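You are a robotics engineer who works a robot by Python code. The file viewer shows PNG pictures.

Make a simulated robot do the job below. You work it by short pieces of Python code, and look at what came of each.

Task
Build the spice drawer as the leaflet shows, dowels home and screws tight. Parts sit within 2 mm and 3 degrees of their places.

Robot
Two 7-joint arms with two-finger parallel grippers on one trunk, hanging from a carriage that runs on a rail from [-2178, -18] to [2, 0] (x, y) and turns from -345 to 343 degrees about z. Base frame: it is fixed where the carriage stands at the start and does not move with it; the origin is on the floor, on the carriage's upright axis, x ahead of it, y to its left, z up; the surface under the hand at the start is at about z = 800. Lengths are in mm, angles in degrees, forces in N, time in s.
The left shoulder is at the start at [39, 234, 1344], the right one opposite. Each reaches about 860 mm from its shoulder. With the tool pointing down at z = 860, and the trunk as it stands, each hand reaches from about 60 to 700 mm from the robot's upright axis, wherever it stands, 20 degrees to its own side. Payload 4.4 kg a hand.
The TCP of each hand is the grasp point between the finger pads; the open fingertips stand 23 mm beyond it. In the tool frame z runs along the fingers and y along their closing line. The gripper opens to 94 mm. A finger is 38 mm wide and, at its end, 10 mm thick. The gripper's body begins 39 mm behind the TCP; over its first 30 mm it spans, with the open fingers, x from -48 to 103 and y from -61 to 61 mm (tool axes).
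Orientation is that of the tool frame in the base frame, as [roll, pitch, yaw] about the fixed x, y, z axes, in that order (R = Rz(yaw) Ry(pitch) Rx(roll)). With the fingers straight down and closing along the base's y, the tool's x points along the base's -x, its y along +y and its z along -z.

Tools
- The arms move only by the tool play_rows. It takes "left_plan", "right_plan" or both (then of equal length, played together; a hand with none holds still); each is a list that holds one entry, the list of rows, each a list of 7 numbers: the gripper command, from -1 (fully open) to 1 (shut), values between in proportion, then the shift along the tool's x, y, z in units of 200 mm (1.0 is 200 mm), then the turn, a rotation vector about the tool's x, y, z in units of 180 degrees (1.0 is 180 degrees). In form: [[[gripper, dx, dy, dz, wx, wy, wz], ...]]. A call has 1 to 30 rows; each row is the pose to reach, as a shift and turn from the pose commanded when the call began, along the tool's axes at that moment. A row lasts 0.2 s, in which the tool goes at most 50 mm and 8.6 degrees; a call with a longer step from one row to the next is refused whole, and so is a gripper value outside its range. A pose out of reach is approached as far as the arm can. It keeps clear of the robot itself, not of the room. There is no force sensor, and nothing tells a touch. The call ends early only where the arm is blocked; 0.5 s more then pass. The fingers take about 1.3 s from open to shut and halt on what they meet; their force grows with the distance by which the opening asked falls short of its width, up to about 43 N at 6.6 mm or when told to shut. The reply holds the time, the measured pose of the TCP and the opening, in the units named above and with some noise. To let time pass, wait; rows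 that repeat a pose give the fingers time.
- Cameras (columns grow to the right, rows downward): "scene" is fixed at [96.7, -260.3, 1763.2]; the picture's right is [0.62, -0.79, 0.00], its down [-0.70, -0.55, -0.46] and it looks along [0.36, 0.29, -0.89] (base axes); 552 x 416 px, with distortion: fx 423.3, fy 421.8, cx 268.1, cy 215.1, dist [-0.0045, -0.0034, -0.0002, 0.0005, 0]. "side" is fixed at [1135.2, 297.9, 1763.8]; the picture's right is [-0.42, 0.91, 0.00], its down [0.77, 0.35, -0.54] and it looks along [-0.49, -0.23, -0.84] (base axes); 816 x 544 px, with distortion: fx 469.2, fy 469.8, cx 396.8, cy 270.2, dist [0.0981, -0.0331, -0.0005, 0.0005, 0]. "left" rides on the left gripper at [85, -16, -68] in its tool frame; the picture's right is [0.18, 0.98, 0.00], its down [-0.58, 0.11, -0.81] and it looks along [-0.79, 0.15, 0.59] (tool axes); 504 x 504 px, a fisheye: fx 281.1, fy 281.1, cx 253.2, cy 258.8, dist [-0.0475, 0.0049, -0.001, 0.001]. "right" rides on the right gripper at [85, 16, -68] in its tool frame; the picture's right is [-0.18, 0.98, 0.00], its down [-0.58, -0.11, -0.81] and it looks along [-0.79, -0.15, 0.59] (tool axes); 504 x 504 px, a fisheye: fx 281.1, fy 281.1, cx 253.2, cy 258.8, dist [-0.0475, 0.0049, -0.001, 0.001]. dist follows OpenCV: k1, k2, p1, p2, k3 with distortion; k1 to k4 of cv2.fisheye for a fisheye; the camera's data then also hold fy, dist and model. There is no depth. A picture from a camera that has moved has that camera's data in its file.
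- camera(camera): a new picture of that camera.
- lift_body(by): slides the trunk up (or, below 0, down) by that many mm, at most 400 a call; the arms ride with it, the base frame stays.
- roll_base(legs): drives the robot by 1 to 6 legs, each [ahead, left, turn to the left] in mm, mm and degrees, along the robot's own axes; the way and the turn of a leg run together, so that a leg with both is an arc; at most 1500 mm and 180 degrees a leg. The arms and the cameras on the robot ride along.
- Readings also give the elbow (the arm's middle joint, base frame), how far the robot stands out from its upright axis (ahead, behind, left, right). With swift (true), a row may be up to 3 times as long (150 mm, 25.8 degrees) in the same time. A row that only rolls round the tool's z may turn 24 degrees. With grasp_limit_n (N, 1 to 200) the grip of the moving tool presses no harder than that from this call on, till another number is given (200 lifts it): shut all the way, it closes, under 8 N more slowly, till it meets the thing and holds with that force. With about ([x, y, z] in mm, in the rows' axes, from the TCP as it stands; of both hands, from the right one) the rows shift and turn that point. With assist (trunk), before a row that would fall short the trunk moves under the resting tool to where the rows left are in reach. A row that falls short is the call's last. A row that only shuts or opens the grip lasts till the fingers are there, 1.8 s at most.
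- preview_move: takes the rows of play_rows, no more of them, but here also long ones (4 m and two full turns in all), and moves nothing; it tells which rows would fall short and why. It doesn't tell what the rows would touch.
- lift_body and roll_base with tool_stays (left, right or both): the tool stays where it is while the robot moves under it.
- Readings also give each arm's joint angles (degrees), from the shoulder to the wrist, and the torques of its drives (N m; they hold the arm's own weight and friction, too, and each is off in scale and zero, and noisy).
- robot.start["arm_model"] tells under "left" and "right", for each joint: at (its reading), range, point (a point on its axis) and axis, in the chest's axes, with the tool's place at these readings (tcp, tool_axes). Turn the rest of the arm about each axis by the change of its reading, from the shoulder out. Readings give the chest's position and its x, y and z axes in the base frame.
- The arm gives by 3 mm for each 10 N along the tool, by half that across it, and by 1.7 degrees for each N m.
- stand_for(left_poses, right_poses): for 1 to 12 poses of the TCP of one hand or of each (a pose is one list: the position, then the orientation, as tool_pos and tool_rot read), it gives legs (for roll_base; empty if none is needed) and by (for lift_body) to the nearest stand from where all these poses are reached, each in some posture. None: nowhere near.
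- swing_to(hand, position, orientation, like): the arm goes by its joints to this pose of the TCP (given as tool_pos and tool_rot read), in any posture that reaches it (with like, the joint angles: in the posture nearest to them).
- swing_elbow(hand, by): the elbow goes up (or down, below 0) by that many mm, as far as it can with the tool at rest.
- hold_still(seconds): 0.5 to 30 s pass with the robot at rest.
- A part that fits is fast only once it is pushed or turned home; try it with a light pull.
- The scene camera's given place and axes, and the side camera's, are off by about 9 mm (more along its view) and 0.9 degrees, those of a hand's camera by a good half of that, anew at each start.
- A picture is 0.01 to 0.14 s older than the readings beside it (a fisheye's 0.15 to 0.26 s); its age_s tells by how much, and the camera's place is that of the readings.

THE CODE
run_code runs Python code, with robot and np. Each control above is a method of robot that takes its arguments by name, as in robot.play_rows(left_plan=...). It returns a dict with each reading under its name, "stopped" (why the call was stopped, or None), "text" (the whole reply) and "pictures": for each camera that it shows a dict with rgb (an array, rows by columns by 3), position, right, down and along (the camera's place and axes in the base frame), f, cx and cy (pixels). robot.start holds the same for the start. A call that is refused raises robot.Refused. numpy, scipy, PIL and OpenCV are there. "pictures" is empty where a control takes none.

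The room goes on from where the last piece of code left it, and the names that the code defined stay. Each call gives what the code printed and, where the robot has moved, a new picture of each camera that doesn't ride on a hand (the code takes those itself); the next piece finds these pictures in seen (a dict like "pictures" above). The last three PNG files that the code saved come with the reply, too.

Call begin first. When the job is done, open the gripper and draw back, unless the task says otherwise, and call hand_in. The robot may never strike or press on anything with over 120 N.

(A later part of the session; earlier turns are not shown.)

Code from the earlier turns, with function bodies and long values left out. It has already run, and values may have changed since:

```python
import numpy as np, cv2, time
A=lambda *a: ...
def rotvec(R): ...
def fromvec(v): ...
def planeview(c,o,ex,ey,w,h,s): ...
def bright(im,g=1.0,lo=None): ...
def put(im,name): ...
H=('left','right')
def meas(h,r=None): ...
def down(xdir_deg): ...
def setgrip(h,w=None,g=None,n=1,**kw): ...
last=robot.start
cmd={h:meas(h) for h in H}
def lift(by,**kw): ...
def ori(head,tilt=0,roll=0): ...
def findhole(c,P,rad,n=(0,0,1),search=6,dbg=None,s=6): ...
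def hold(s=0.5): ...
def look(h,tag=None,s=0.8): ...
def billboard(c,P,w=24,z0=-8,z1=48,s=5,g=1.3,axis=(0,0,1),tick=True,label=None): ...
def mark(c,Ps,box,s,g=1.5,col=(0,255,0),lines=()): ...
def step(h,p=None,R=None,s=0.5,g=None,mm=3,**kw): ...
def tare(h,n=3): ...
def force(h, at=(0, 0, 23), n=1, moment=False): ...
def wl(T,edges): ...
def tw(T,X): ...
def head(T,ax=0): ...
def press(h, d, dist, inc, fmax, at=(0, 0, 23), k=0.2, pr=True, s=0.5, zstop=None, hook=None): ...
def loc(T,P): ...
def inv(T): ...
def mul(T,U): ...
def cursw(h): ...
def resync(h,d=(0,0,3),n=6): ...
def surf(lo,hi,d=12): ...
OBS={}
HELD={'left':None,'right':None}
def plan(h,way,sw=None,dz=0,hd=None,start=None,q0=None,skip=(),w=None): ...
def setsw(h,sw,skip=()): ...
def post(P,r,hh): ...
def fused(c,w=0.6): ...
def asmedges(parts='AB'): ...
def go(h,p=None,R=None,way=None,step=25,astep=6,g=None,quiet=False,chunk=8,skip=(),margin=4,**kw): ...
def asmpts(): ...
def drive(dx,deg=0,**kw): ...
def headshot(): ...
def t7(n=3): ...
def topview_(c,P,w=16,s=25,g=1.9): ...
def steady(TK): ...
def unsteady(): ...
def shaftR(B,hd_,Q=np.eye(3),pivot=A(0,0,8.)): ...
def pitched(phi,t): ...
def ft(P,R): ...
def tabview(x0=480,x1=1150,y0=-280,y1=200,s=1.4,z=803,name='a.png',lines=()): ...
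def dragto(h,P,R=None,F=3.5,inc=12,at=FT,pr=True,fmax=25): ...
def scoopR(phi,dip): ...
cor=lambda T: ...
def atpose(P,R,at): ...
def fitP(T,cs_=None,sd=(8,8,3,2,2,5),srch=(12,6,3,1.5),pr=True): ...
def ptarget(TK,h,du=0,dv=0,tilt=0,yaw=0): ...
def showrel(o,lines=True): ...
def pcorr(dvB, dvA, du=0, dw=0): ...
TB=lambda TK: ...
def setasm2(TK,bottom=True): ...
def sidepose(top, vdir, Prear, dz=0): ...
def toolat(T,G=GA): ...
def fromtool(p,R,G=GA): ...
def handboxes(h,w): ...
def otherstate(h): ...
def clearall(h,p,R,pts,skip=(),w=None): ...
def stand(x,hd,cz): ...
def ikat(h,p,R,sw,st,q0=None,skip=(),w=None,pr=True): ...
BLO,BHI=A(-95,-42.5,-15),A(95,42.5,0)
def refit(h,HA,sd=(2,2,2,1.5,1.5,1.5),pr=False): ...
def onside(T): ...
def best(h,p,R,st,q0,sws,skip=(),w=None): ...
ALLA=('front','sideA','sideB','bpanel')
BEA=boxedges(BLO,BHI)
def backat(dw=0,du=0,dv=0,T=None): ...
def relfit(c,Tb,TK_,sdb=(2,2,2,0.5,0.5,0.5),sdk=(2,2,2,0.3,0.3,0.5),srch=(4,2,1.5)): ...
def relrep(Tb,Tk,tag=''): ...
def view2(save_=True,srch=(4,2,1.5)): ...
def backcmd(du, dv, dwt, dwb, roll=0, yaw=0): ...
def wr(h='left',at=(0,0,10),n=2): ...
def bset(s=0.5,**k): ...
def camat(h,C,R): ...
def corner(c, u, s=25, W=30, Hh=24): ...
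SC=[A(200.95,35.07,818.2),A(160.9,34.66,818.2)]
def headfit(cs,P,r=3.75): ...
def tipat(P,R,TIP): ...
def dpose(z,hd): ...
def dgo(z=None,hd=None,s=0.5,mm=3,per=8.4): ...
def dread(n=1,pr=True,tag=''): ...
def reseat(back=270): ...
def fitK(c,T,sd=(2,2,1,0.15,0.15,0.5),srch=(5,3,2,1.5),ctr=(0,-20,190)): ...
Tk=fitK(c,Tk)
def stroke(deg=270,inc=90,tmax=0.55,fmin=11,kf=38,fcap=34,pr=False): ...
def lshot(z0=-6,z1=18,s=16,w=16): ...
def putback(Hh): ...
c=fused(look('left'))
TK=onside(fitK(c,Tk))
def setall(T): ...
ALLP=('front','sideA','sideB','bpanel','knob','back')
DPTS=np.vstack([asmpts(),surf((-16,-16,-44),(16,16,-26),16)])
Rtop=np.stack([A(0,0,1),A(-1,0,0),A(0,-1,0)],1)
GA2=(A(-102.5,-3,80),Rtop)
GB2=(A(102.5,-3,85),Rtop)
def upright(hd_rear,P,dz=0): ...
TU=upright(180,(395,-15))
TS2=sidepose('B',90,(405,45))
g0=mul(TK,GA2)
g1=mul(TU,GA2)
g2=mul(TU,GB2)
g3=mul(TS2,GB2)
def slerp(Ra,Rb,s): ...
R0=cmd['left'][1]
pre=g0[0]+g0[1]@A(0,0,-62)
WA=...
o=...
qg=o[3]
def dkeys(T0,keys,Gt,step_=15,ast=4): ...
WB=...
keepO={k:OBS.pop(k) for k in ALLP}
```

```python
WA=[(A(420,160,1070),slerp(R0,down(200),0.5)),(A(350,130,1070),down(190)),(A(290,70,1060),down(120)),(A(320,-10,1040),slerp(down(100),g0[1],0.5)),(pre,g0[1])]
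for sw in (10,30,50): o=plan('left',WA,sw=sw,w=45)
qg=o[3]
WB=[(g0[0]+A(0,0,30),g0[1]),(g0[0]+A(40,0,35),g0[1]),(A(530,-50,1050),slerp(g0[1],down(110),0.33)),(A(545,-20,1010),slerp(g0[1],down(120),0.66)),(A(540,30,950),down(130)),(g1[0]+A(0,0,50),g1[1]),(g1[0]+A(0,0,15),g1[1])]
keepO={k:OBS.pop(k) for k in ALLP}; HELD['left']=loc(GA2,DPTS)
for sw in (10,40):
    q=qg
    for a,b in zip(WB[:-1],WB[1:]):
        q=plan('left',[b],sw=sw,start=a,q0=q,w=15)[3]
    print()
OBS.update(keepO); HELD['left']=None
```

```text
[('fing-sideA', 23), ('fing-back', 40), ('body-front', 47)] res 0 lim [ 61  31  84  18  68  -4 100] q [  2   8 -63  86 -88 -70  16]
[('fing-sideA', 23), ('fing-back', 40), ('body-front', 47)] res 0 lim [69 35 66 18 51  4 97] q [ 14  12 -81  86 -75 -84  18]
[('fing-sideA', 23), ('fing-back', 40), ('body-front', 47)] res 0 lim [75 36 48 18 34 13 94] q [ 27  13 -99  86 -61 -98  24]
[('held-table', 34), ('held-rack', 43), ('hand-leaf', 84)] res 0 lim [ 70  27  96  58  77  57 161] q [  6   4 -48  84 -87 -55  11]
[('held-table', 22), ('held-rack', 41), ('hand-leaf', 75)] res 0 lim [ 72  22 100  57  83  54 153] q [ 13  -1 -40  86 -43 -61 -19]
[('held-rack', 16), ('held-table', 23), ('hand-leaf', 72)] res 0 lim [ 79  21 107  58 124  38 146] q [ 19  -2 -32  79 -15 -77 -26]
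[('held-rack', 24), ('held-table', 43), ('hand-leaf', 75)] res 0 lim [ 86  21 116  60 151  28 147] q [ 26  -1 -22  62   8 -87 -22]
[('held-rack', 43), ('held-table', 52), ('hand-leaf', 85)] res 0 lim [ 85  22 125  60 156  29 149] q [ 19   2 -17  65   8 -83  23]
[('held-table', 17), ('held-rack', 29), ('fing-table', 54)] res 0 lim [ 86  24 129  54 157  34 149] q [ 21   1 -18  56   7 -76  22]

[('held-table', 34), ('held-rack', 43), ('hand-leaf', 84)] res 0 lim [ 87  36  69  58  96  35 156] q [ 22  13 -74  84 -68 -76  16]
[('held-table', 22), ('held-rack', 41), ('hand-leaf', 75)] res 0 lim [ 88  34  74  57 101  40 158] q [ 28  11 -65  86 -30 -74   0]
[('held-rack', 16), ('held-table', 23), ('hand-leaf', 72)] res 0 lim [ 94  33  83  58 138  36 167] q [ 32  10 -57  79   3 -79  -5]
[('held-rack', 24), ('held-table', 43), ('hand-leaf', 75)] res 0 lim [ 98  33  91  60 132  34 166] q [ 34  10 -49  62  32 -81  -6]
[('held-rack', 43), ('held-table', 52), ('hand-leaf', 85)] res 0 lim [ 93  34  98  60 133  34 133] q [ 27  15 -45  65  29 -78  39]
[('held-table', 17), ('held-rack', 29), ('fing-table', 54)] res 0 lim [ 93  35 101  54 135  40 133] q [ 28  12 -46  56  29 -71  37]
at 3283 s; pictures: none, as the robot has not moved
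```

```python
setgrip('left',50,quiet=True); setsw('left',42)
WA=[(A(410,170,1050),slerp(R0,down(200),0.5)),(A(340,140,1030),down(185)),(A(295,70,1020),down(125)),(A(315,-10,1025),slerp(down(100),g0[1],0.5)),(pre,g0[1])]
for wp in WA:
    go('left',*wp,step=20,astep=6)
    if cursw('left')<25: setsw('left',40)
c=fused(look('left')); Tk=fitK(c,TK,ctr=(-100,0,80)); print(Tk[0]-TK[0],rotvec(Tk[1]@TK[1].T))
put(mark(c,[],(0,0,504,504),2,1.1,lines=wl(Tk,asmedges())+wl(backat(T=Tk),BEA)),'a.png')
```

```text
sw 28 -> 38
L [ 409.3  171.  1048.2] err [-0.7  1.  -1.8] rerr [ 0.1  0.  -0.2] open 50.5 q [ 10  42 -30  97  90 -76  75] sw 60 elb [ 180  449 1206]
L [ 340.4  138.9 1029.5] err [ 0.4 -1.1 -0.5] rerr [-0.1 -0.1 -0.2] open 50.5 q [ 18  42 -58 120  36 -91  74] sw 59 elb [ 208  436 1209]
L [ 295.2   68.9 1019. ] err [ 0.2 -1.1 -1. ] rerr [ 0.  -0.4  0.1] open 50.5 q [ 28  35 -77 119  34 -91  30] sw 58 elb [ 251  392 1201]
L [ 315.3   -9.  1024.7] err [ 0.3  1.  -0.3] rerr [-0.1 -0.2 -0.4] open 50.5 q [  36   20 -102  113  -12 -101   24] sw 57 elb [ 291  299 1190]
L [ 372.1  -46.6 1020.3] err [ 1.2 -0.7 -1.1] rerr [ 0.2 -0.1 -0.2] open 50.5 q [  31   12 -105   86  -56 -102   26] sw 57 elb [ 262  244 1164]
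[ 0.88 -0.79  0.75] [-0.18  0.17  0.16]
at 3299 s; pictures: scene, side, a.png
```

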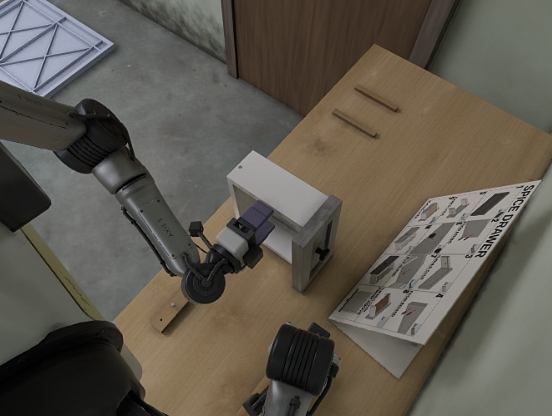

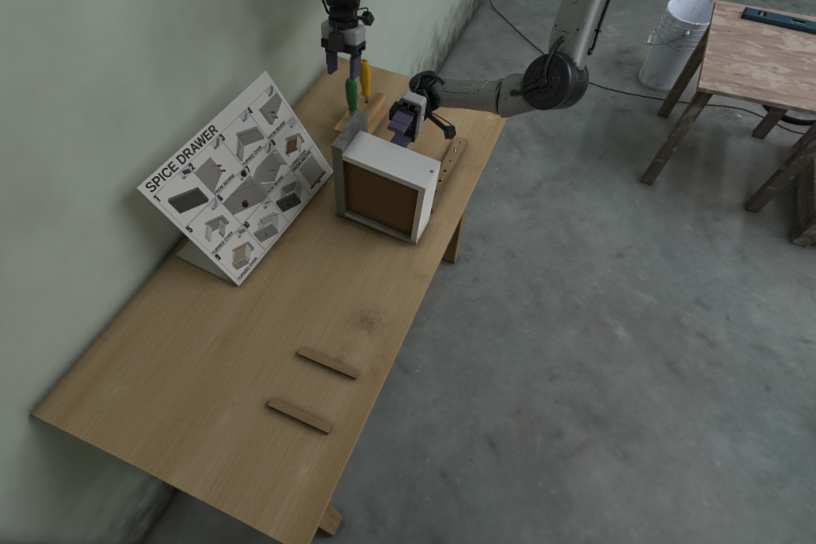

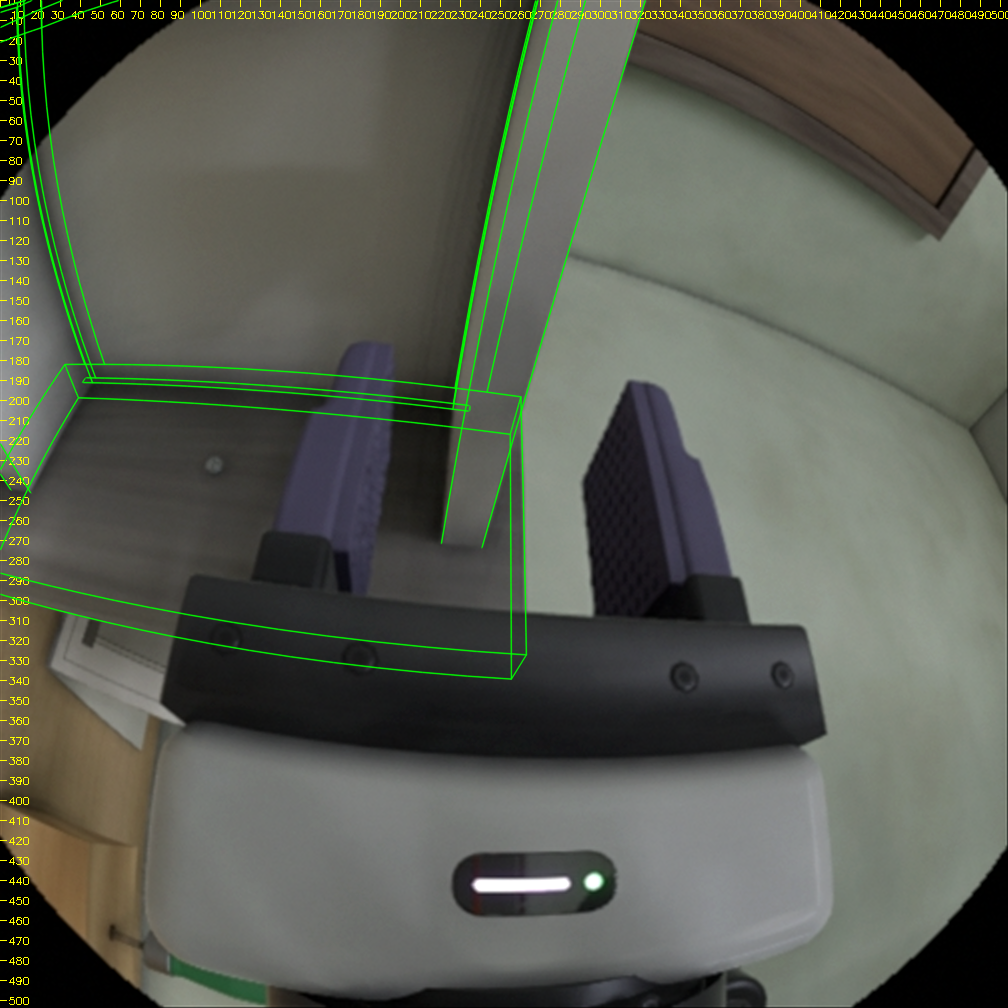

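```python
GA2=(A(-102.5,-4,72),Rtop); g0=mul(Tk,GA2)
go('left',g0[0]+g0[1]@A(0,0,-55),g0[1],step=10,quiet=True)
go('left',*g0,step=10,skip=('sideA',))
c=fused(look('left')); T2=fitK(c,Tk,ctr=(-100,0,80),srch=(3,2,1.5)); d=loc(c['T'],tw(T2,GA2[0])); print(d)
step('left',cmd['left'][0]+cmd['left'][1][:,1]*d[1]*0.8); tare('left')
setgrip('left',g=1,grasp_limit_n=200); hold(0.5); print(force('left',moment=True,at=(0,0,0),n=2).round(2))
def refit(h,HA,sd=(1.5,1.5,1.5,1.5,1.5,1.5)):
    c=fused(look(h,s=0.5)); T=mul(c['T'],HA); T=fitK(c,T,sd,srch=(6,3,2,1.5),ctr=loc(T,c['T'][0]))
    return c,T,mul(inv(c['T']),T)
c,Tn,HA=refit('left',mul(inv(meas('left')),T2)); HA0=HA; p0=cmd['left'][0].copy()
for dz in (4,9,16,28):
    step('left',p0+A(0,0,dz),mm=2)
    c,Tn,HA=refit('left',HA)
    print(dz,force('left',moment=True,at=(0,0,0)).round(2),last['left_opening'],rotvec(HA[1]@HA0[1].T).round(2),inv(HA)[0].round(1))
put(mark(c,[],(0,0,504,504),1.6,lines=wl(Tn,asmedges())),'a.png')
```

```text
L [ 435.6  -53.6 1020.6] err [ 0.8  1.3 -1.9] rerr [ 0.2 -0.1  0.1] open 50.5 q [  34   10 -101   80  -53  -94   28] sw 62 elb [ 281  234 1172]
[ 0.1   0.08 -0.65]
L [ 435.4  -53.7 1020.9] err [ 0.6  1.2 -1.7] rerr [ 0.1 -0.1  0.1] open 14.7 q [  34   10 -101   80  -53  -94   28] sw 62 elb [ 281  234 1172]
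[ 0.21 -0.04 -0.58 -0.07 -0.06 -0.  ]
4 [-0.49  1.99 -9.38  0.28  0.31 -0.34] 14.7 [0.09 0.02 0.02] [-101.9   -2.9   77.5]
9 [ -0.2    1.04 -10.65   0.29   0.13  -0.19] 14.7 [ 0.07 -0.02  0.01] [-101.8   -2.8   77.4]
16 [ -0.23   0.63 -10.92   0.26   0.05  -0.15] 14.7 [ 0.04  0.02 -0.04] [-101.7   -2.8   77.6]
28 [  0.29   1.21 -10.6    0.28   0.14  -0.23] 14.7 [ 0.11 -0.13  0.03] [-101.8   -2.9   77. ]
at 3317 s; pictures: scene, side, a.png
```

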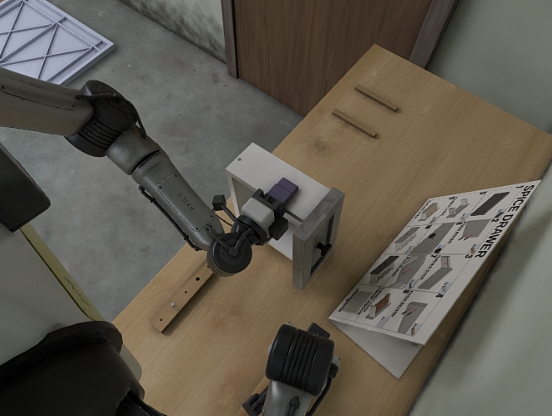

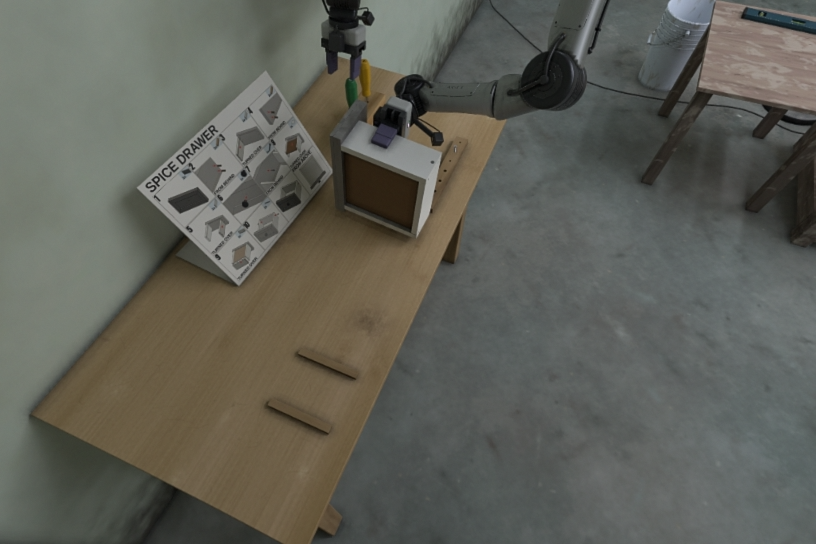

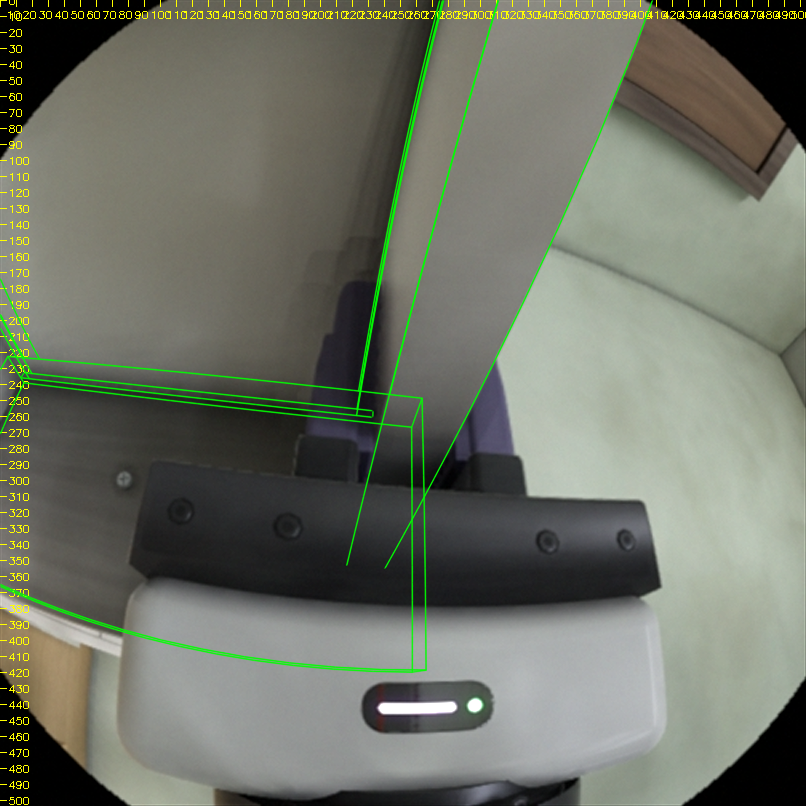

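```python
for k in ALLP: OBS.pop(k,None)
HA=inv(GA2); HELD['left']=tw(HA,DPTS)
TU=upright(180,(398,-14)); g1=mul(TU,GA2)
WB=[(g0[0]+A(40,0,35),g0[1]),(A(535,-50,1052),slerp(g0[1],down(110),0.33)),(A(545,-20,1012),slerp(g0[1],down(120),0.66)),(A(540,30,950),down(130)),(g1[0]+A(0,0,50),g1[1]),(g1[0]+A(0,0,15),g1[1])]
for wp in WB:
    go('left',*wp,step=12,astep=3.5); print('   ',force('left',moment=True,at=(0,0,0)).round(2))
c,Tn,HA_=refit('left',HA,sd=(0.5,0.5,0.5,1.5,1.5,1.5)); print(rotvec(HA_[1]@HA[1].T).round(2),tw(Tn,[[126,-63,-26],[-126,-63,-26],[110,-63,200],[-110,-63,200]]).round(1))
```

```text
L [ 473.9  -55.9 1056.7] err [-0.9 -1.  -0.8] rerr [0.2 0.1 0.1] open 14.7 q [ 39  12 -98  83 -50 -92  25] sw 65 elb [ 304  244 1193]
    [  0.73  -0.11 -12.29   0.23  -0.22  -0.05]
L [ 535.7  -49.8 1050.4] err [ 0.7  0.2 -1.6] rerr [ 0.1 -0.1 -0.4] open 14.7 q [ 43  14 -86  85 -17 -80  15] sw 63 elb [ 326  252 1213]
    [  0.29  -0.35 -11.64   0.34  -0.42  -0.04]
L [ 545.5  -19.4 1011.5] err [ 0.5  0.6 -0.5] rerr [-0.  -0.4 -0.1] open 14.7 q [ 42  15 -74  80  13 -77   8] sw 58 elb [ 328  259 1216]
    [  0.1    0.21 -11.94   0.55  -0.99  -0.05]
L [540.   31.3 949.5] err [ 0.   1.3 -0.5] rerr [ 0.1 -0.1 -0.1] open 14.7 q [ 39  14 -61  62  41 -77  -1] sw 53 elb [ 320  252 1207]
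    [ -2.1    1.05 -10.06   0.68  -1.06   0.02]
L [525.4  88.6 907.7] err [-0.6  0.1 -1.3] rerr [ 0.3  0.4 -0.4] open 14.7 q [ 30  16 -50  62  34 -75  40] sw 45 elb [ 282  277 1181]
    [ -0.75  -0.34 -11.52   1.29  -0.02   0.06]
L [525.5  87.3 872.2] err [-0.5 -1.2 -1.8] rerr [ 0.  -0.  -0.4] open 14.7 q [ 31  12 -50  52  33 -69  37] sw 45 elb [ 282  253 1181]
    [  2.93  -2.92 -14.07   1.63   0.52   0.04]
[-0.27 -0.34 -0.02] [[ 622.8 -140.5  814.5]
 [ 624.3  111.5  815.7]
 [ 396.9 -123.2  813.4]
 [ 398.2   96.8  814.4]]
at 3335 s; pictures: scene, side
```

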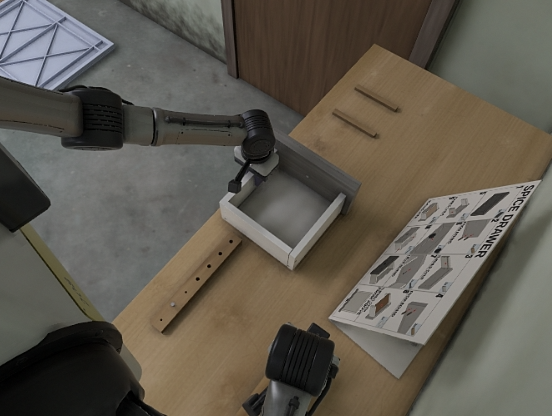

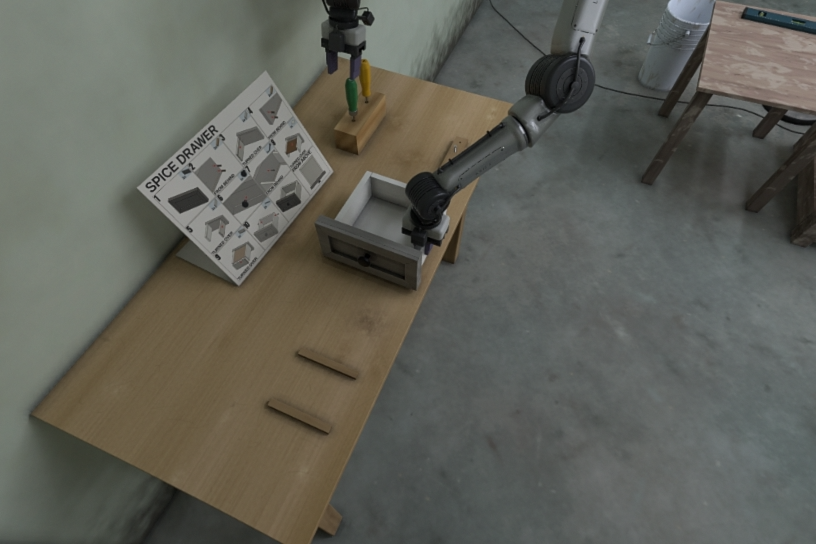

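```python
def setdown(h,fast,n=12,fz=-2.5,inc=1.3):
    go(h,cmd[h][0]+A(0,0,-fast),step=5,skip=('table','rack'),quiet=True,margin=0)
    for i in range(n):
        e,w=step(h,cmd[h][0]+A(0,0,-inc))
        f=force(h,moment=True,at=(0,0,0),n=2); print(cmd[h][0][2].round(1),e.round(1),w.round(1),f.round(2))
        if f[2]>fz: break
setdown('left',9)
setgrip('left',50); hold(0.5); HELD['left']=None
Tn=mul(meas('left'),HA); TK=upright(head(Tn,2),tw(Tn,(0,0,200))); setall(TK)
go('left',cmd['left'][0]+A(0,0,90),step=12,skip=('sideA',),margin=2)
c=fused(look('left')); Tk=fitK(c,TK,sd=(3,3,1,0.2,0.2,1),ctr=(0,0,100)); print(Tk[0]-TK[0],rotvec(Tk[1]@TK[1].T))
put(mark(c,[],(0,0,504,504),1.6,lines=wl(Tk,asmedges())),'a.png')
```

```text
863.7 [-1.1 -1.5 -0.6] [-0.1 -0.   0.1] [  0.38  -0.59 -11.69   1.22   0.19  -0.01]
862.4 [ 0.9 -1.2  0.3] [-0.1 -0.   0.1] [ -0.72  -0.49 -10.84   1.22  -0.     0.01]
861.1 [ 0.8 -0.6  0.1] [-0.1 -0.   0.1] [  0.6   -0.86 -12.4    1.25   0.2   -0.01]
859.8 [-0.7 -0.3  0.4] [-0.3  0.1  0.2] [  1.02  -1.71 -11.08   1.13   0.43  -0.01]
858.5 [0.  0.6 1.7] [-0.2  0.5  0.3] [ 0.68 -0.37 -9.65  0.91  0.5   0.02]
857.2 [0.2 0.4 3. ] [-0.2  0.5  0.2] [-0.48  0.9  -3.79  0.77  0.41 -0.04]
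855.9 [0.2 0.4 4.3] [-0.2  0.3  0.1] [ 1.31 -1.51 -2.17  1.24  0.64  0.11]
L [527.2  87.9 855.6] err [ 1.2 -0.6 -0.3] rerr [ 0.  -0.1  0.2] open 49.7 q [ 31  10 -50  46  33 -65  36] sw 44 elb [ 286  242 1180]
L [525.8  88.1 945.6] err [-0.2 -0.4 -0.3] rerr [ 0.1 -0.1  0.3] open 49.7 q [ 31  18 -49  70  35 -81  44] sw 46 elb [ 283  296 1182]
[ 1.03 -1.78  0.89] [-0.22 -0.41 -0.21]
at 3351 s; pictures: scene, side, a.png
```

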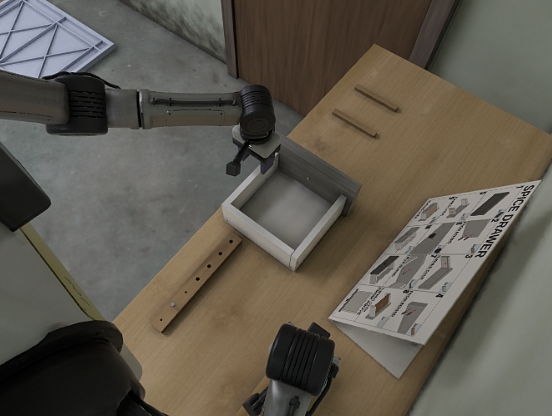

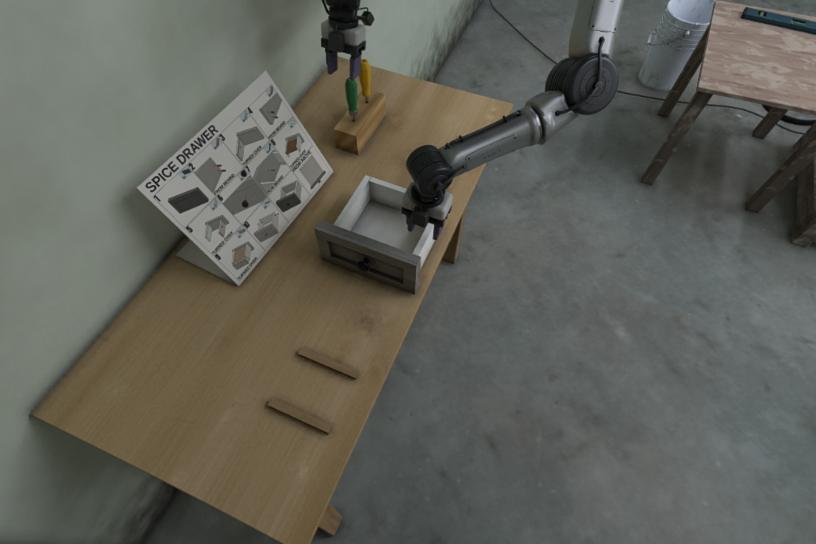

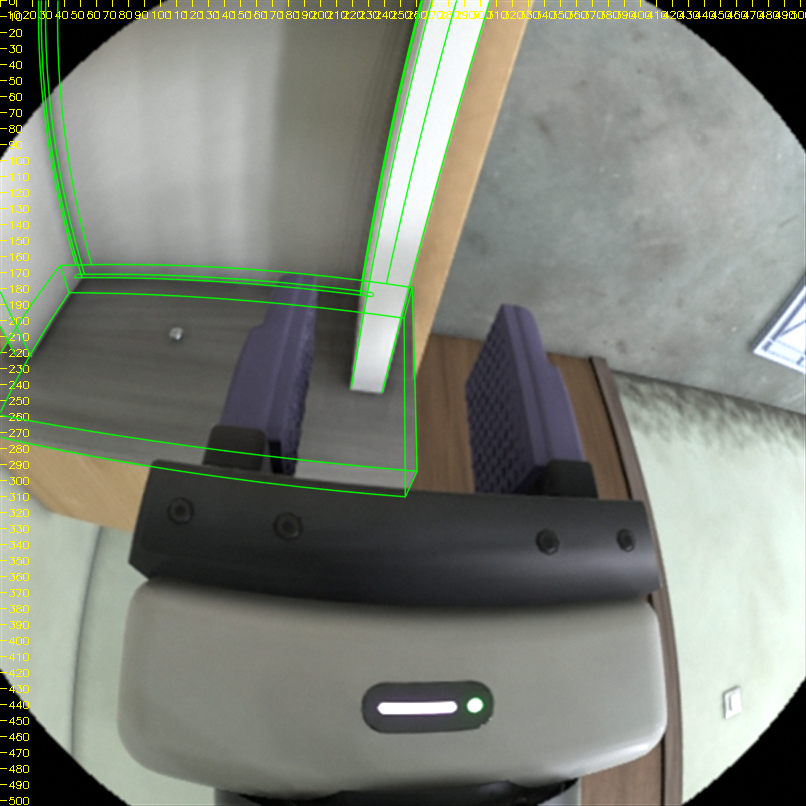

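```python
TK=upright(head(Tk,2),tw(Tk,(0,0,200))); setall(TK)
ikat('right',*cmd['right'],cursw('right'),stand(0,-18,1440))
drive(0,-10,tool_stays='both'); lift(-45,tool_stays='both')
for h in H: resync(h,n=4)
cl=fused(look('left'))
Rv=ori(180,20); cv_=[]
for u in (-95,95):
    go('left',camat('left',tw(TK,(u,160,195)),Rv),Rv,step=20,quiet=True); cv_.append(fused(look('left')))
def cornertop(c,T,u,s=22,W=36):
    # top plane v=22 round the joint; right is +u, up is +w
    return bright(planeview(c,tw(T,(u-W/2,22,208)),T[1][:,0],-T[1][:,2],W,W,s),1.1)
put(np.hstack([cornertop(cv_[0],TK,-95),cornertop(cv_[1],TK,95)]),'a.png'); put(np.hstack([c['rgb'] for c in cv_]),'b.png')
```

```text
r [ 225. -262. 1042.] sw 26.895677952189462 res 0 q [  -9   25  -26  135   15 -101   18] lim 9 elb [-106. -367. 1095.] fing-green 20
['time: 3353.3', 'trunk travel left (down, up): [-623.0, 147.0]', 'robot x, y, heading: [-2.5, -3.5, -17.9]', 'stands out: [528.0, 97.0, 480.0, 425.0]', 'chest position: [-3.8, -0.4, 1486.2]', 'chest axes: [[0.951, -0.3093, -0.0001], [0.3093, 0.951, 0.0], [0.0001, 0.0, 1.0]]']
L [526.   89.1 944.3] err [ 0.   0.6 -1.6] rerr [ 0.  -0.2  0.1] open 49.7 q [ 23  29 -43  80  37 -81  49] sw 52 elb [ 305  314 1184]
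R [ 224.  -260.6 1041.8] err [-1.   1.4 -0.2] rerr [0. 0. 0.] open 49.7 q [-14  20 -23 128  10 -93  11] sw 20 elb [-130 -329 1136]
L [526.4  89.2 944.8] err [ 0.4  0.7 -1.1] rerr [-0.1 -0.3 -0.1] open 49.7 q [ 24  31 -42  88  38 -87  51] sw 52 elb [ 310  330 1149]
R [ 224.1 -261.  1042.3] err [-0.9  1.   0.3] rerr [0. 0. 0.] open 49.7 q [ -12   20  -22  135   12 -102   12] sw 20 elb [-111 -333 1088]
resync [-0.04  1.06 -0.66 -0.05 -0.2  -0.07] [0.36 0.48 0.4 ]
resync [-0.7   0.8  -0.39 -0.01  0.01 -0.07] [0.58 0.41 0.16]
at 3370 s; pictures: scene, side, a.png, b.png
```

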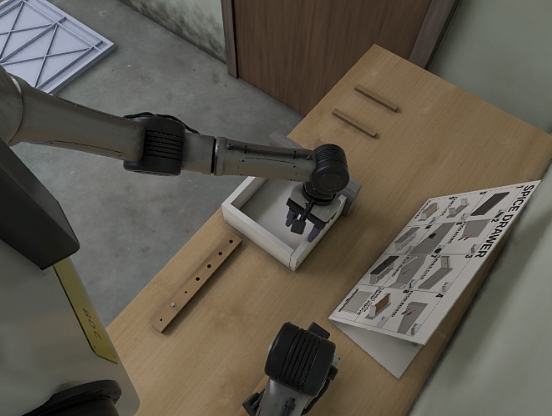

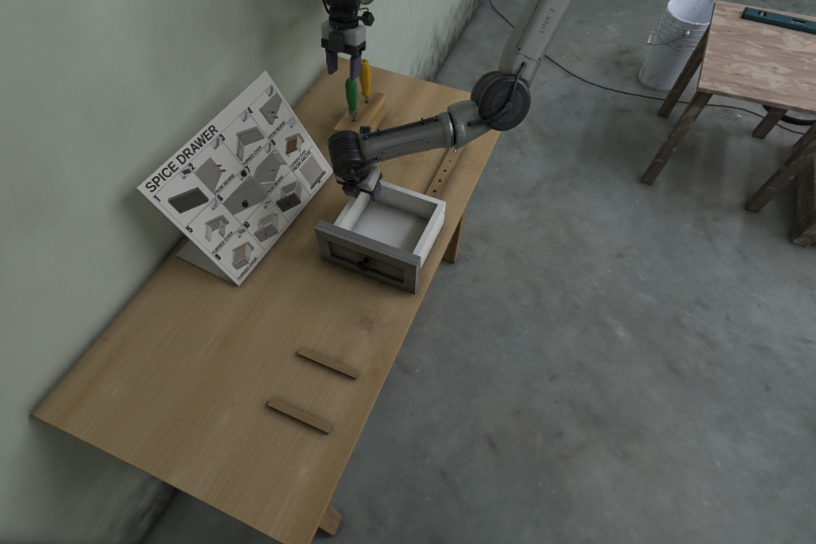

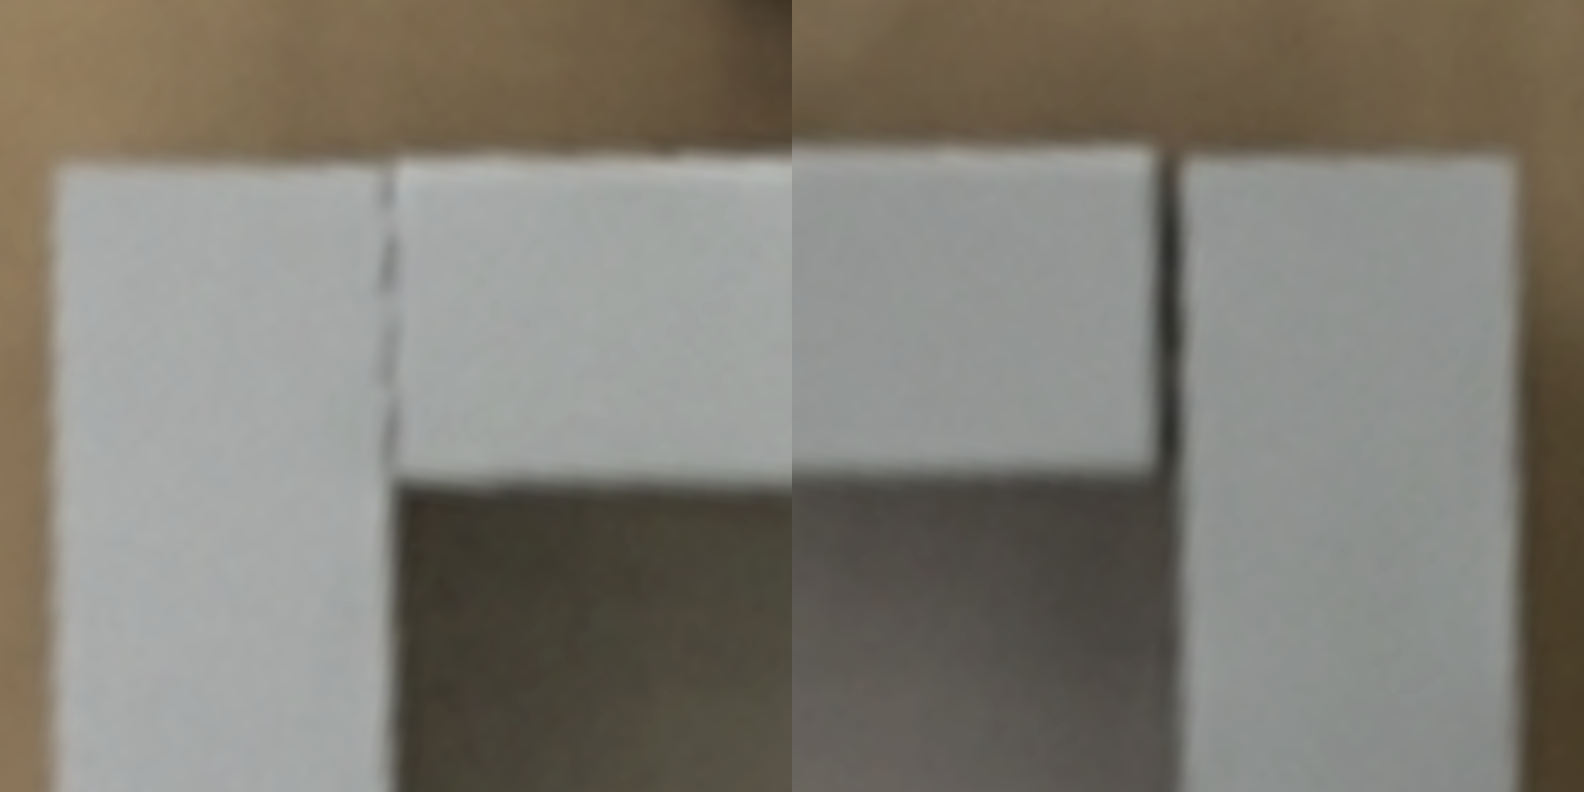

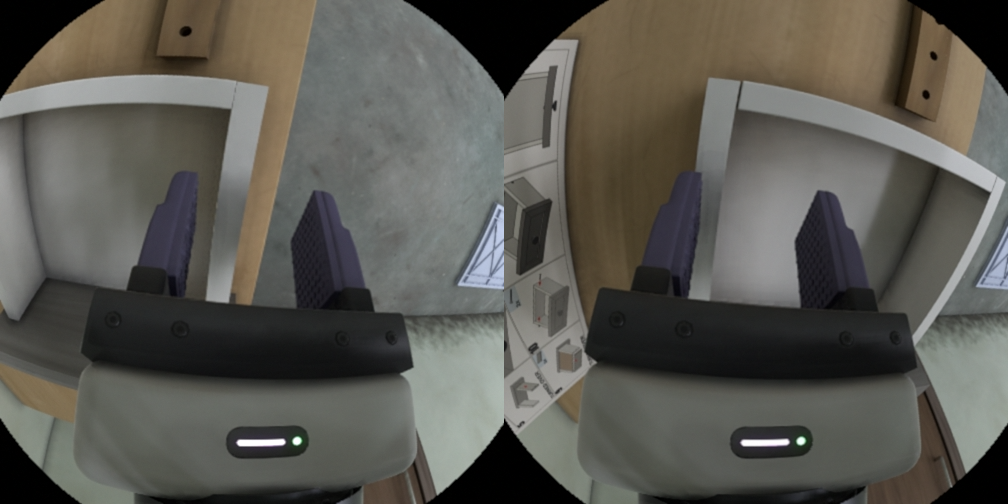

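```python
Tk=fitK(cv_[1],TK,sd=(2,2,1,0.2,0.2,0.6),ctr=(100,0,100)); print(Tk[0]-TK[0],rotvec(Tk[1]@TK[1].T))
GB2=(A(102.5,-4,76),Rtop); g2=mul(TK,GB2)
go('left',g2[0]+A(0,0,70),g2[1],step=15)
c=fused(look('left')); Tk=fitK(c,Tk,sd=(1,2,1,0.2,0.2,0.5),ctr=(100,0,100)); g2=mul((Tk[0],TK[1]),GB2)
go('left',*g2,step=10,skip=('sideB',))
c=fused(look('left')); T2=fitK(c,Tk,sd=(0.5,2,1,0.2,0.2,0.5),ctr=(100,0,80),srch=(3,2,1.5)); d=loc(c['T'],tw(T2,GB2[0])); print(d,rotvec(T2[1]@Rtop@c['T'][1].T))
step('left',cmd['left'][0]+cmd['left'][1][:,1]*d[1]*0.8); tare('left')
setgrip('left',g=1,grasp_limit_n=200); hold(0.5); print(force('left',moment=True,at=(0,0,0),n=2).round(2))
HA=inv(GB2); p0=cmd['left'][0].copy()
for dz in (4,9,16,28):
    step('left',p0+A(0,0,dz),mm=2)
    c,Tn,HA_=refit('left',HA,sd=(0.5,0.5,0.5,1.5,1.5,1.5))
    print(dz,force('left',moment=True,at=(0,0,0)).round(2),last['left_opening'],rotvec(HA_[1]@HA[1].T).round(2),inv(HA_)[0].round(1))
for k in ALLP: OBS.pop(k,None)
HELD['left']=tw(HA,DPTS)
TS2=sidepose('B',90,(430,48)); g3=mul(TS2,GB2); print(g3[0])
WC=[(A(535,-110,905),g2[1]),(A(535,-70,975),slerp(g2[1],g3[1],0.33)),(A(535,-10,1035),slerp(g2[1],g3[1],0.66)),(g3[0]+A(0,0,25),g3[1])]
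for sw in (20,45): plan('left',WC,sw=sw)
```

```text
[-0.93  0.18  0.12] [ 0.53 -0.1   0.02]
L [ 524.7 -117.3  929.3] err [0.2 1.2 0.3] rerr [-0.2 -0.1 -0.1] open 49.7 q [ 38   6 -52  61  32 -83  58] sw 39 elb [ 343  147 1154]
L [ 523.  -119.7  858.3] err [-1.  -0.9 -1.2] rerr [-0.2  0.  -0.1] open 49.7 q [ 38  -1 -52  42  31 -70  52] sw 38 elb [ 330  106 1157]
[ 0.14  0.04 -0.53] [0.1  0.05 0.07]
L [ 524.6 -119.3  859.4] err [ 0.6 -0.6 -0.1] rerr [-0.2  0.  -0.1] open 14.6 q [ 38  -1 -52  41  31 -70  52] sw 38 elb [ 331  107 1158]
[ 0.07  1.23 -0.02 -0.04  0.01 -0.  ]
WARN cmd off [-0.3  0.3 -3.3]
4 [-2.32  2.25 -5.3  -0.53 -0.35 -0.02] 14.6 [ 0.08 -0.14  0.04] [102.3  -4.8  74.7]
WARN cmd off [ 0.1 -1.3 -3.7]
9 [ 0.   -2.16 -9.74 -0.43  0.04  0.02] 14.6 [ 0.29 -0.21  0.07] [102.3  -4.9  74.6]
16 [  0.57  -0.85 -11.53  -1.     0.3   -0.01] 14.6 [ 0.38 -0.08 -0.01] [102.4  -4.8  74.9]
28 [ -0.99   0.71 -10.44  -1.21   0.02   0.01] 14.6 [ 0.42 -0.12  0.04] [102.4  -4.8  74.7]
[ 536.66   44.   1021.71]
[('held-table', 8), ('held-rack', 39), ('fing-table', 75)] res 0 lim [ 75  21 112  50  59  32 125] q [  9  15   1  78 105 -76  -7]
[('held-table', 8), ('held-rack', 39), ('fing-table', 75)] res 0 lim [ 78  28  89  50  37  39 114] q [ 12  29 -20  78 127 -61 -15]
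at 3388 s; pictures: scene, side
```

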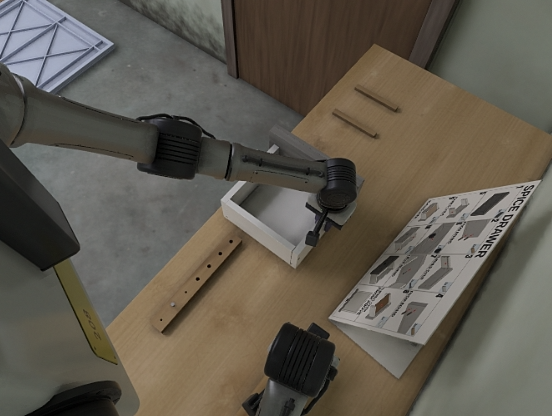

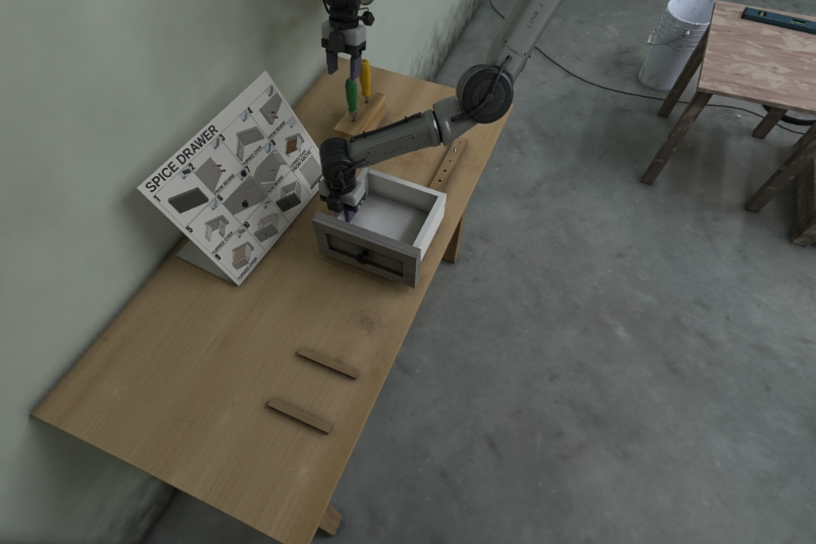

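```python
WC=[(A(535,-110,915),g2[1]),(A(535,-70,1000),slerp(g2[1],g3[1],0.33)),(A(535,-10,1050),slerp(g2[1],g3[1],0.66)),(g3[0]+A(0,0,22),g3[1])]
for wp in WC: go('left',*wp,step=12,astep=3.5)
c,Tn,HA_=refit('left',HA,sd=(0.5,0.5,0.5,1.5,1.5,1.5)); print(rotvec(HA_[1]@HA[1].T).round(2),tw(Tn,[[-126,-63,0],[-126,63,0],[-110,-63,200],[-110,22,200]]).round(1))
print(force('left',moment=True,at=(0,0,0),n=2).round(2))
setdown('left',16,fz=-1.5)
c,Tn,HA_=refit('left',HA,sd=(0.5,0.5,0.5,1.5,1.5,1.5)); print(tw(Tn,[[-126,-63,0],[-126,63,0],[-110,-63,200],[-110,22,200]]).round(1))
```

```text
L [ 536.9 -110.6  915.2] err [ 1.9 -0.6  0.2] rerr [-0.  0.  0.] open 14.6 q [ 38   5 -51  56  31 -81  55] sw 38 elb [ 343  142 1157]
L [ 535.1  -69.5 1000.2] err [0.1 0.5 0.2] rerr [0.5 0.  0.4] open 14.6 q [ 27  20 -38  85  49 -73  49] sw 38 elb [ 318  255 1130]
L [ 535.4  -10.  1049.2] err [ 0.4  0.  -0.8] rerr [ 0.4 -0.  -0. ] open 14.6 q [ 16  26 -22  92  79 -61  26] sw 38 elb [ 270  322 1123]
L [ 538.    43.9 1043.6] err [ 1.3 -0.1 -0.1] rerr [-0.1  0.1 -0. ] open 14.9 q [ 10  20  -6  77 112 -70 -10] sw 29 elb [ 230  303 1097]
[ 0.3  -0.46  0.23] [[629.9 -14.4 823.2]
 [628.7 111.6 822.6]
 [429.3 -16.2 822.7]
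 [428.5  68.8 822.3]]
[ -1.15  -1.81 -10.79   0.03   0.3    0.22]
1026.4 [ 1.6 -0.7 -1.3] [-0.   0.1 -0. ] [ -0.69  -1.36 -11.28  -0.07   0.28   0.13]
1025.1 [-0.2 -1.5 -0.5] [-0.   0.1 -0. ] [ -1.25  -2.05 -11.14  -0.03   0.28   0.25]
1023.8 [ 1.2 -1.2  0.2] [-0.   0.1 -0. ] [ -1.12  -1.1  -11.13  -0.06   0.28   0.19]
1022.5 [ 1.1  0.3 -0.7] [-0.1  0.2 -0. ] [-2.19 -1.18 -9.59  0.07  0.35  0.4 ]
1021.2 [1.2 0.  0.3] [-0.1  0.1 -0. ] [-0.2  -0.37 -5.69 -0.07  0.3  -0.03]
1019.9 [ 0.4 -0.7  2.6] [-0.1 -0.1  0.1] [-2.31  0.13 -1.86 -0.05  0.28  0.14]
1018.6 [ 0.4 -0.7  3.8] [-0.1 -0.1  0.1] [-2.43  0.06  0.23 -0.17  0.25 -0.04]
WARN cmd off [-0.1 -1.4  4.3]
[[629.3 -15.4 802.5]
 [628.  110.5 801.6]
 [428.7 -17.6 801.4]
 [427.8  67.4 800.8]]
at 3413 s; pictures: scene, side
```

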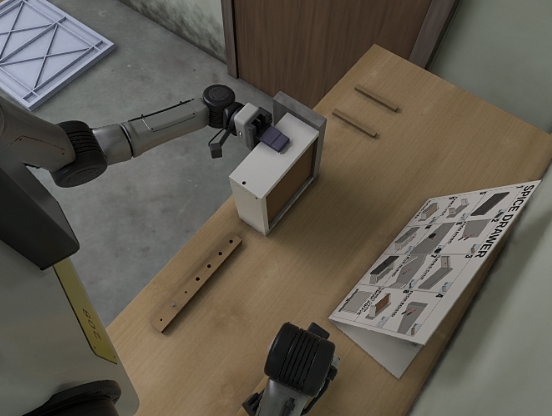

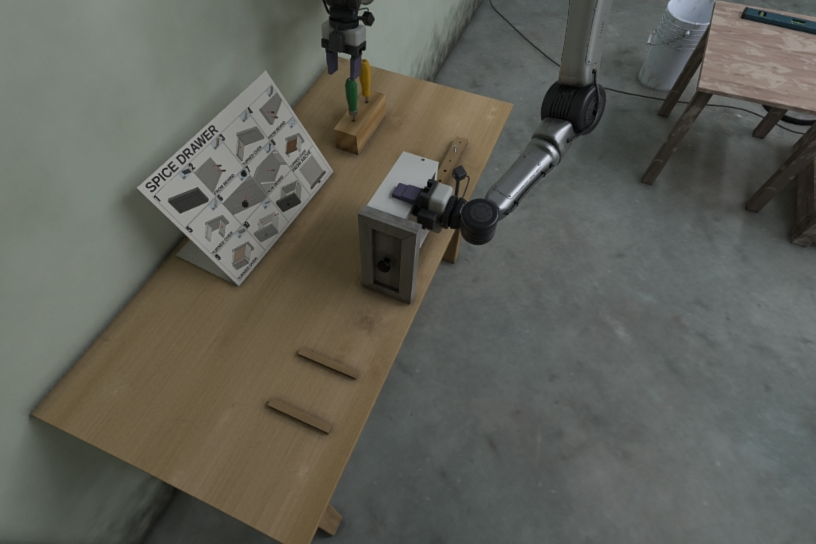

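```python
step('left',cmd['left'][0]+A(0,0,1.5))
setgrip('left',50); hold(0.5); HELD['left']=None
TK=onside(mul(meas('left'),HA)); setall(TK)
go('left',cmd['left'][0]+cmd['left'][1]@A(0,0,-62),step=12,skip=('sideB',),margin=2)
GB3=(A(102.5,-4,135),Rtop); g4=mul(TK,GB3)
go('left',g4[0]+g4[1]@A(0,0,-62),g4[1],step=15)
lift(45,tool_stays='both'); drive(0,10,tool_stays='both')
for h in H: resync(h,n=4)
c=fused(look('left')); Tk=fitK(c,TK,sd=(2,2,1,0.15,0.15,0.6),ctr=(100,0,150)); print(Tk[0]-TK[0],rotvec(Tk[1]@TK[1].T))
put(mark(c,[tw(Tk,(110,-13,192.5))],(0,0,504,504),1.8,lines=wl(Tk,asmedges())),'a.png')
```

```text
L [ 536.7   45.1 1018.4] err [ 0.   1.1 -1.7] rerr [-0.1 -0.1  0.2] open 49.7 q [ 10  19  -6  72 113 -72 -14] sw 28 elb [ 232  292 1096]
L [ 536.4  105.2 1020.2] err [-0.3 -0.8  0.1] rerr [-0.1 -0.1  0.1] open 49.7 q [  8  23  -2  72 116 -77 -15] sw 34 elb [ 226  323 1106]
L [ 479.   104.5 1016.5] err [ 0.5 -1.9 -0.5] rerr [-0.1 -0.1  0.1] open 49.7 q [ -2  24  -2  83 117 -73 -14] sw 37 elb [ 170  347 1094]
L [ 479.   104.7 1016.1] err [ 0.5 -1.7 -0.9] rerr [-0.1 -0.1  0.1] open 49.7 q [  0  22  -3  73 117 -76 -22] sw 36 elb [ 180  330 1135]
R [ 223.3 -260.2 1042.4] err [-1.   1.   0.8] rerr [0.  0.1 0.1] open 49.7 q [-14  20 -23 129  10 -94  11] sw 20 elb [-131 -330 1130]
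['time: 3421.9', 'trunk travel left (down, up): [-621.0, 149.0]', 'robot x, y, heading: [-2.8, 0.1, -7.9]', 'stands out: [504.0, 147.0, 404.0, 443.0]', 'chest position: [-3.1, -0.2, 1484.0]', 'chest axes: [[0.9905, -0.1374, 0.0], [0.1374, 0.9905, 0.0002], [0.0, -0.0002, 1.0]]']
L [ 478.3  107.8 1015.4] err [-0.2  1.4 -1.6] rerr [-0.   0.2  0.2] open 49.7 q [ 10  17 -11  66 112 -79 -21] sw 28 elb [ 175  316 1135]
R [ 225.  -259.6 1040.7] err [ 0.7  1.6 -0.9] rerr [ 0.1 -0.   0.1] open 49.7 q [-23  23 -15 133  10 -90  16] sw 27 elb [-122 -359 1152]
resync [-0.5  -0.58 -0.11  0.08  0.23  0.22] [0.37 0.46 0.3 ]
resync [ 0.23  0.71 -0.56  0.11 -0.01  0.03] [0.34 0.43 0.39]
[-2.48 -0.27  0.22] [-0.23  0.02  0.21]
at 3432 s; pictures: scene, side, a.png
```

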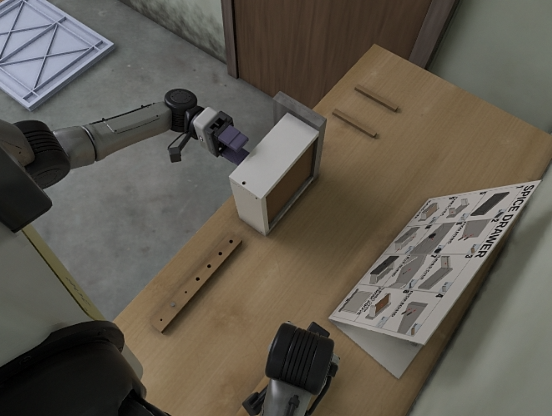

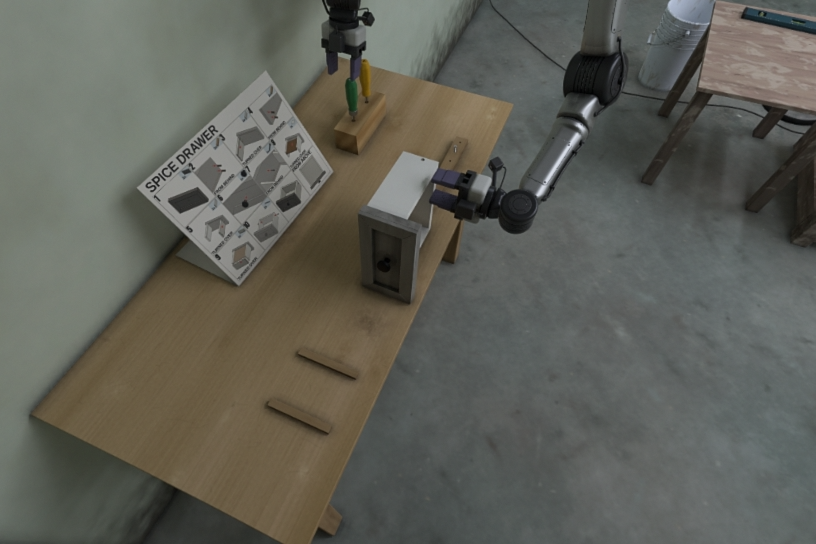

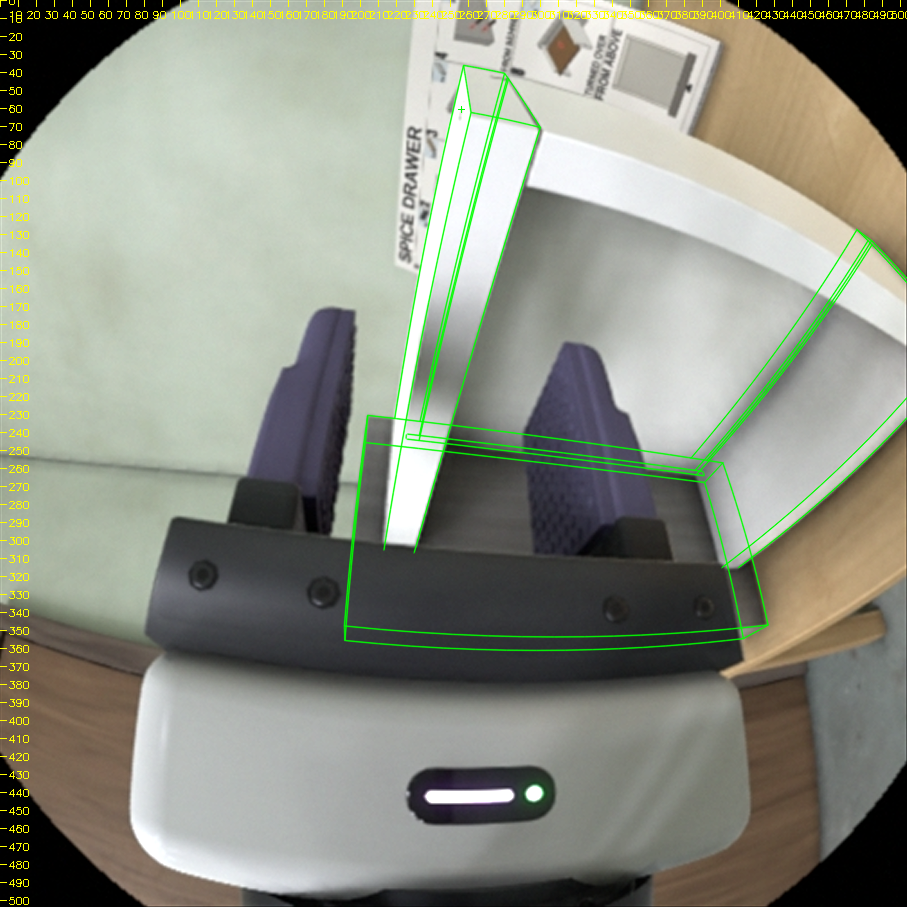

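```python
TK=onside(Tk); setall(TK); HOLE=tw(TK,(110,-13,192.5)); UP=TK[1][:,0]; ax=UP; print(HOLE,UP)
setsw('right',15)
go('right',A(235,-170,1035),ori(182,-14),step=15,quiet=True)
go('right',A(215,-60,980),ori(180,-12),step=18,quiet=True)
setgrip('right',30,quiet=True); sv=[]
for P,R in ((A(165,28,878),ori(215,-14)),(A(165,38,875),ori(145,-14)),(A(169,35,875),ori(180,-9))):
    go('right',P,R,step=15); sv.append(fused(look('right')))
H0=A(161,33.4,837.4)
put(np.vstack([np.hstack([billboard(c,SC[1],w=20,z0=-5,z1=30,s=16,g=1.5)[0] for c in sv]),np.hstack([topview_(c,H0,16,20,1.6) for c in sv])]),'a.png')
```

```text
[ 418.19   33.81 1019.9 ] [-0.08 -0.    1.  ]
sw 27 -> 20
R [164.4  27.9 878.7] err [-0.6 -0.1  0.7] rerr [-0.2 -0.1  0.2] open 29.9 q [-19   2 -50  94 -15 -66   8] sw -25 elb [ -96 -216 1123]
R [164.8  39.1 875.5] err [-0.2  1.1  0.5] rerr [-0.1 -0.   0.1] open 29.9 q [-22  -8 -46  86 -36 -74  78] sw -38 elb [-100 -148 1136]
R [169.1  35.6 875.9] err [0.1 0.6 0.9] rerr [-0.1  0.  -0. ] open 29.9 q [-15   0 -54  89 -19 -75  48] sw -22 elb [ -71 -199 1118]
at 3447 s; pictures: scene, side, a.png
```

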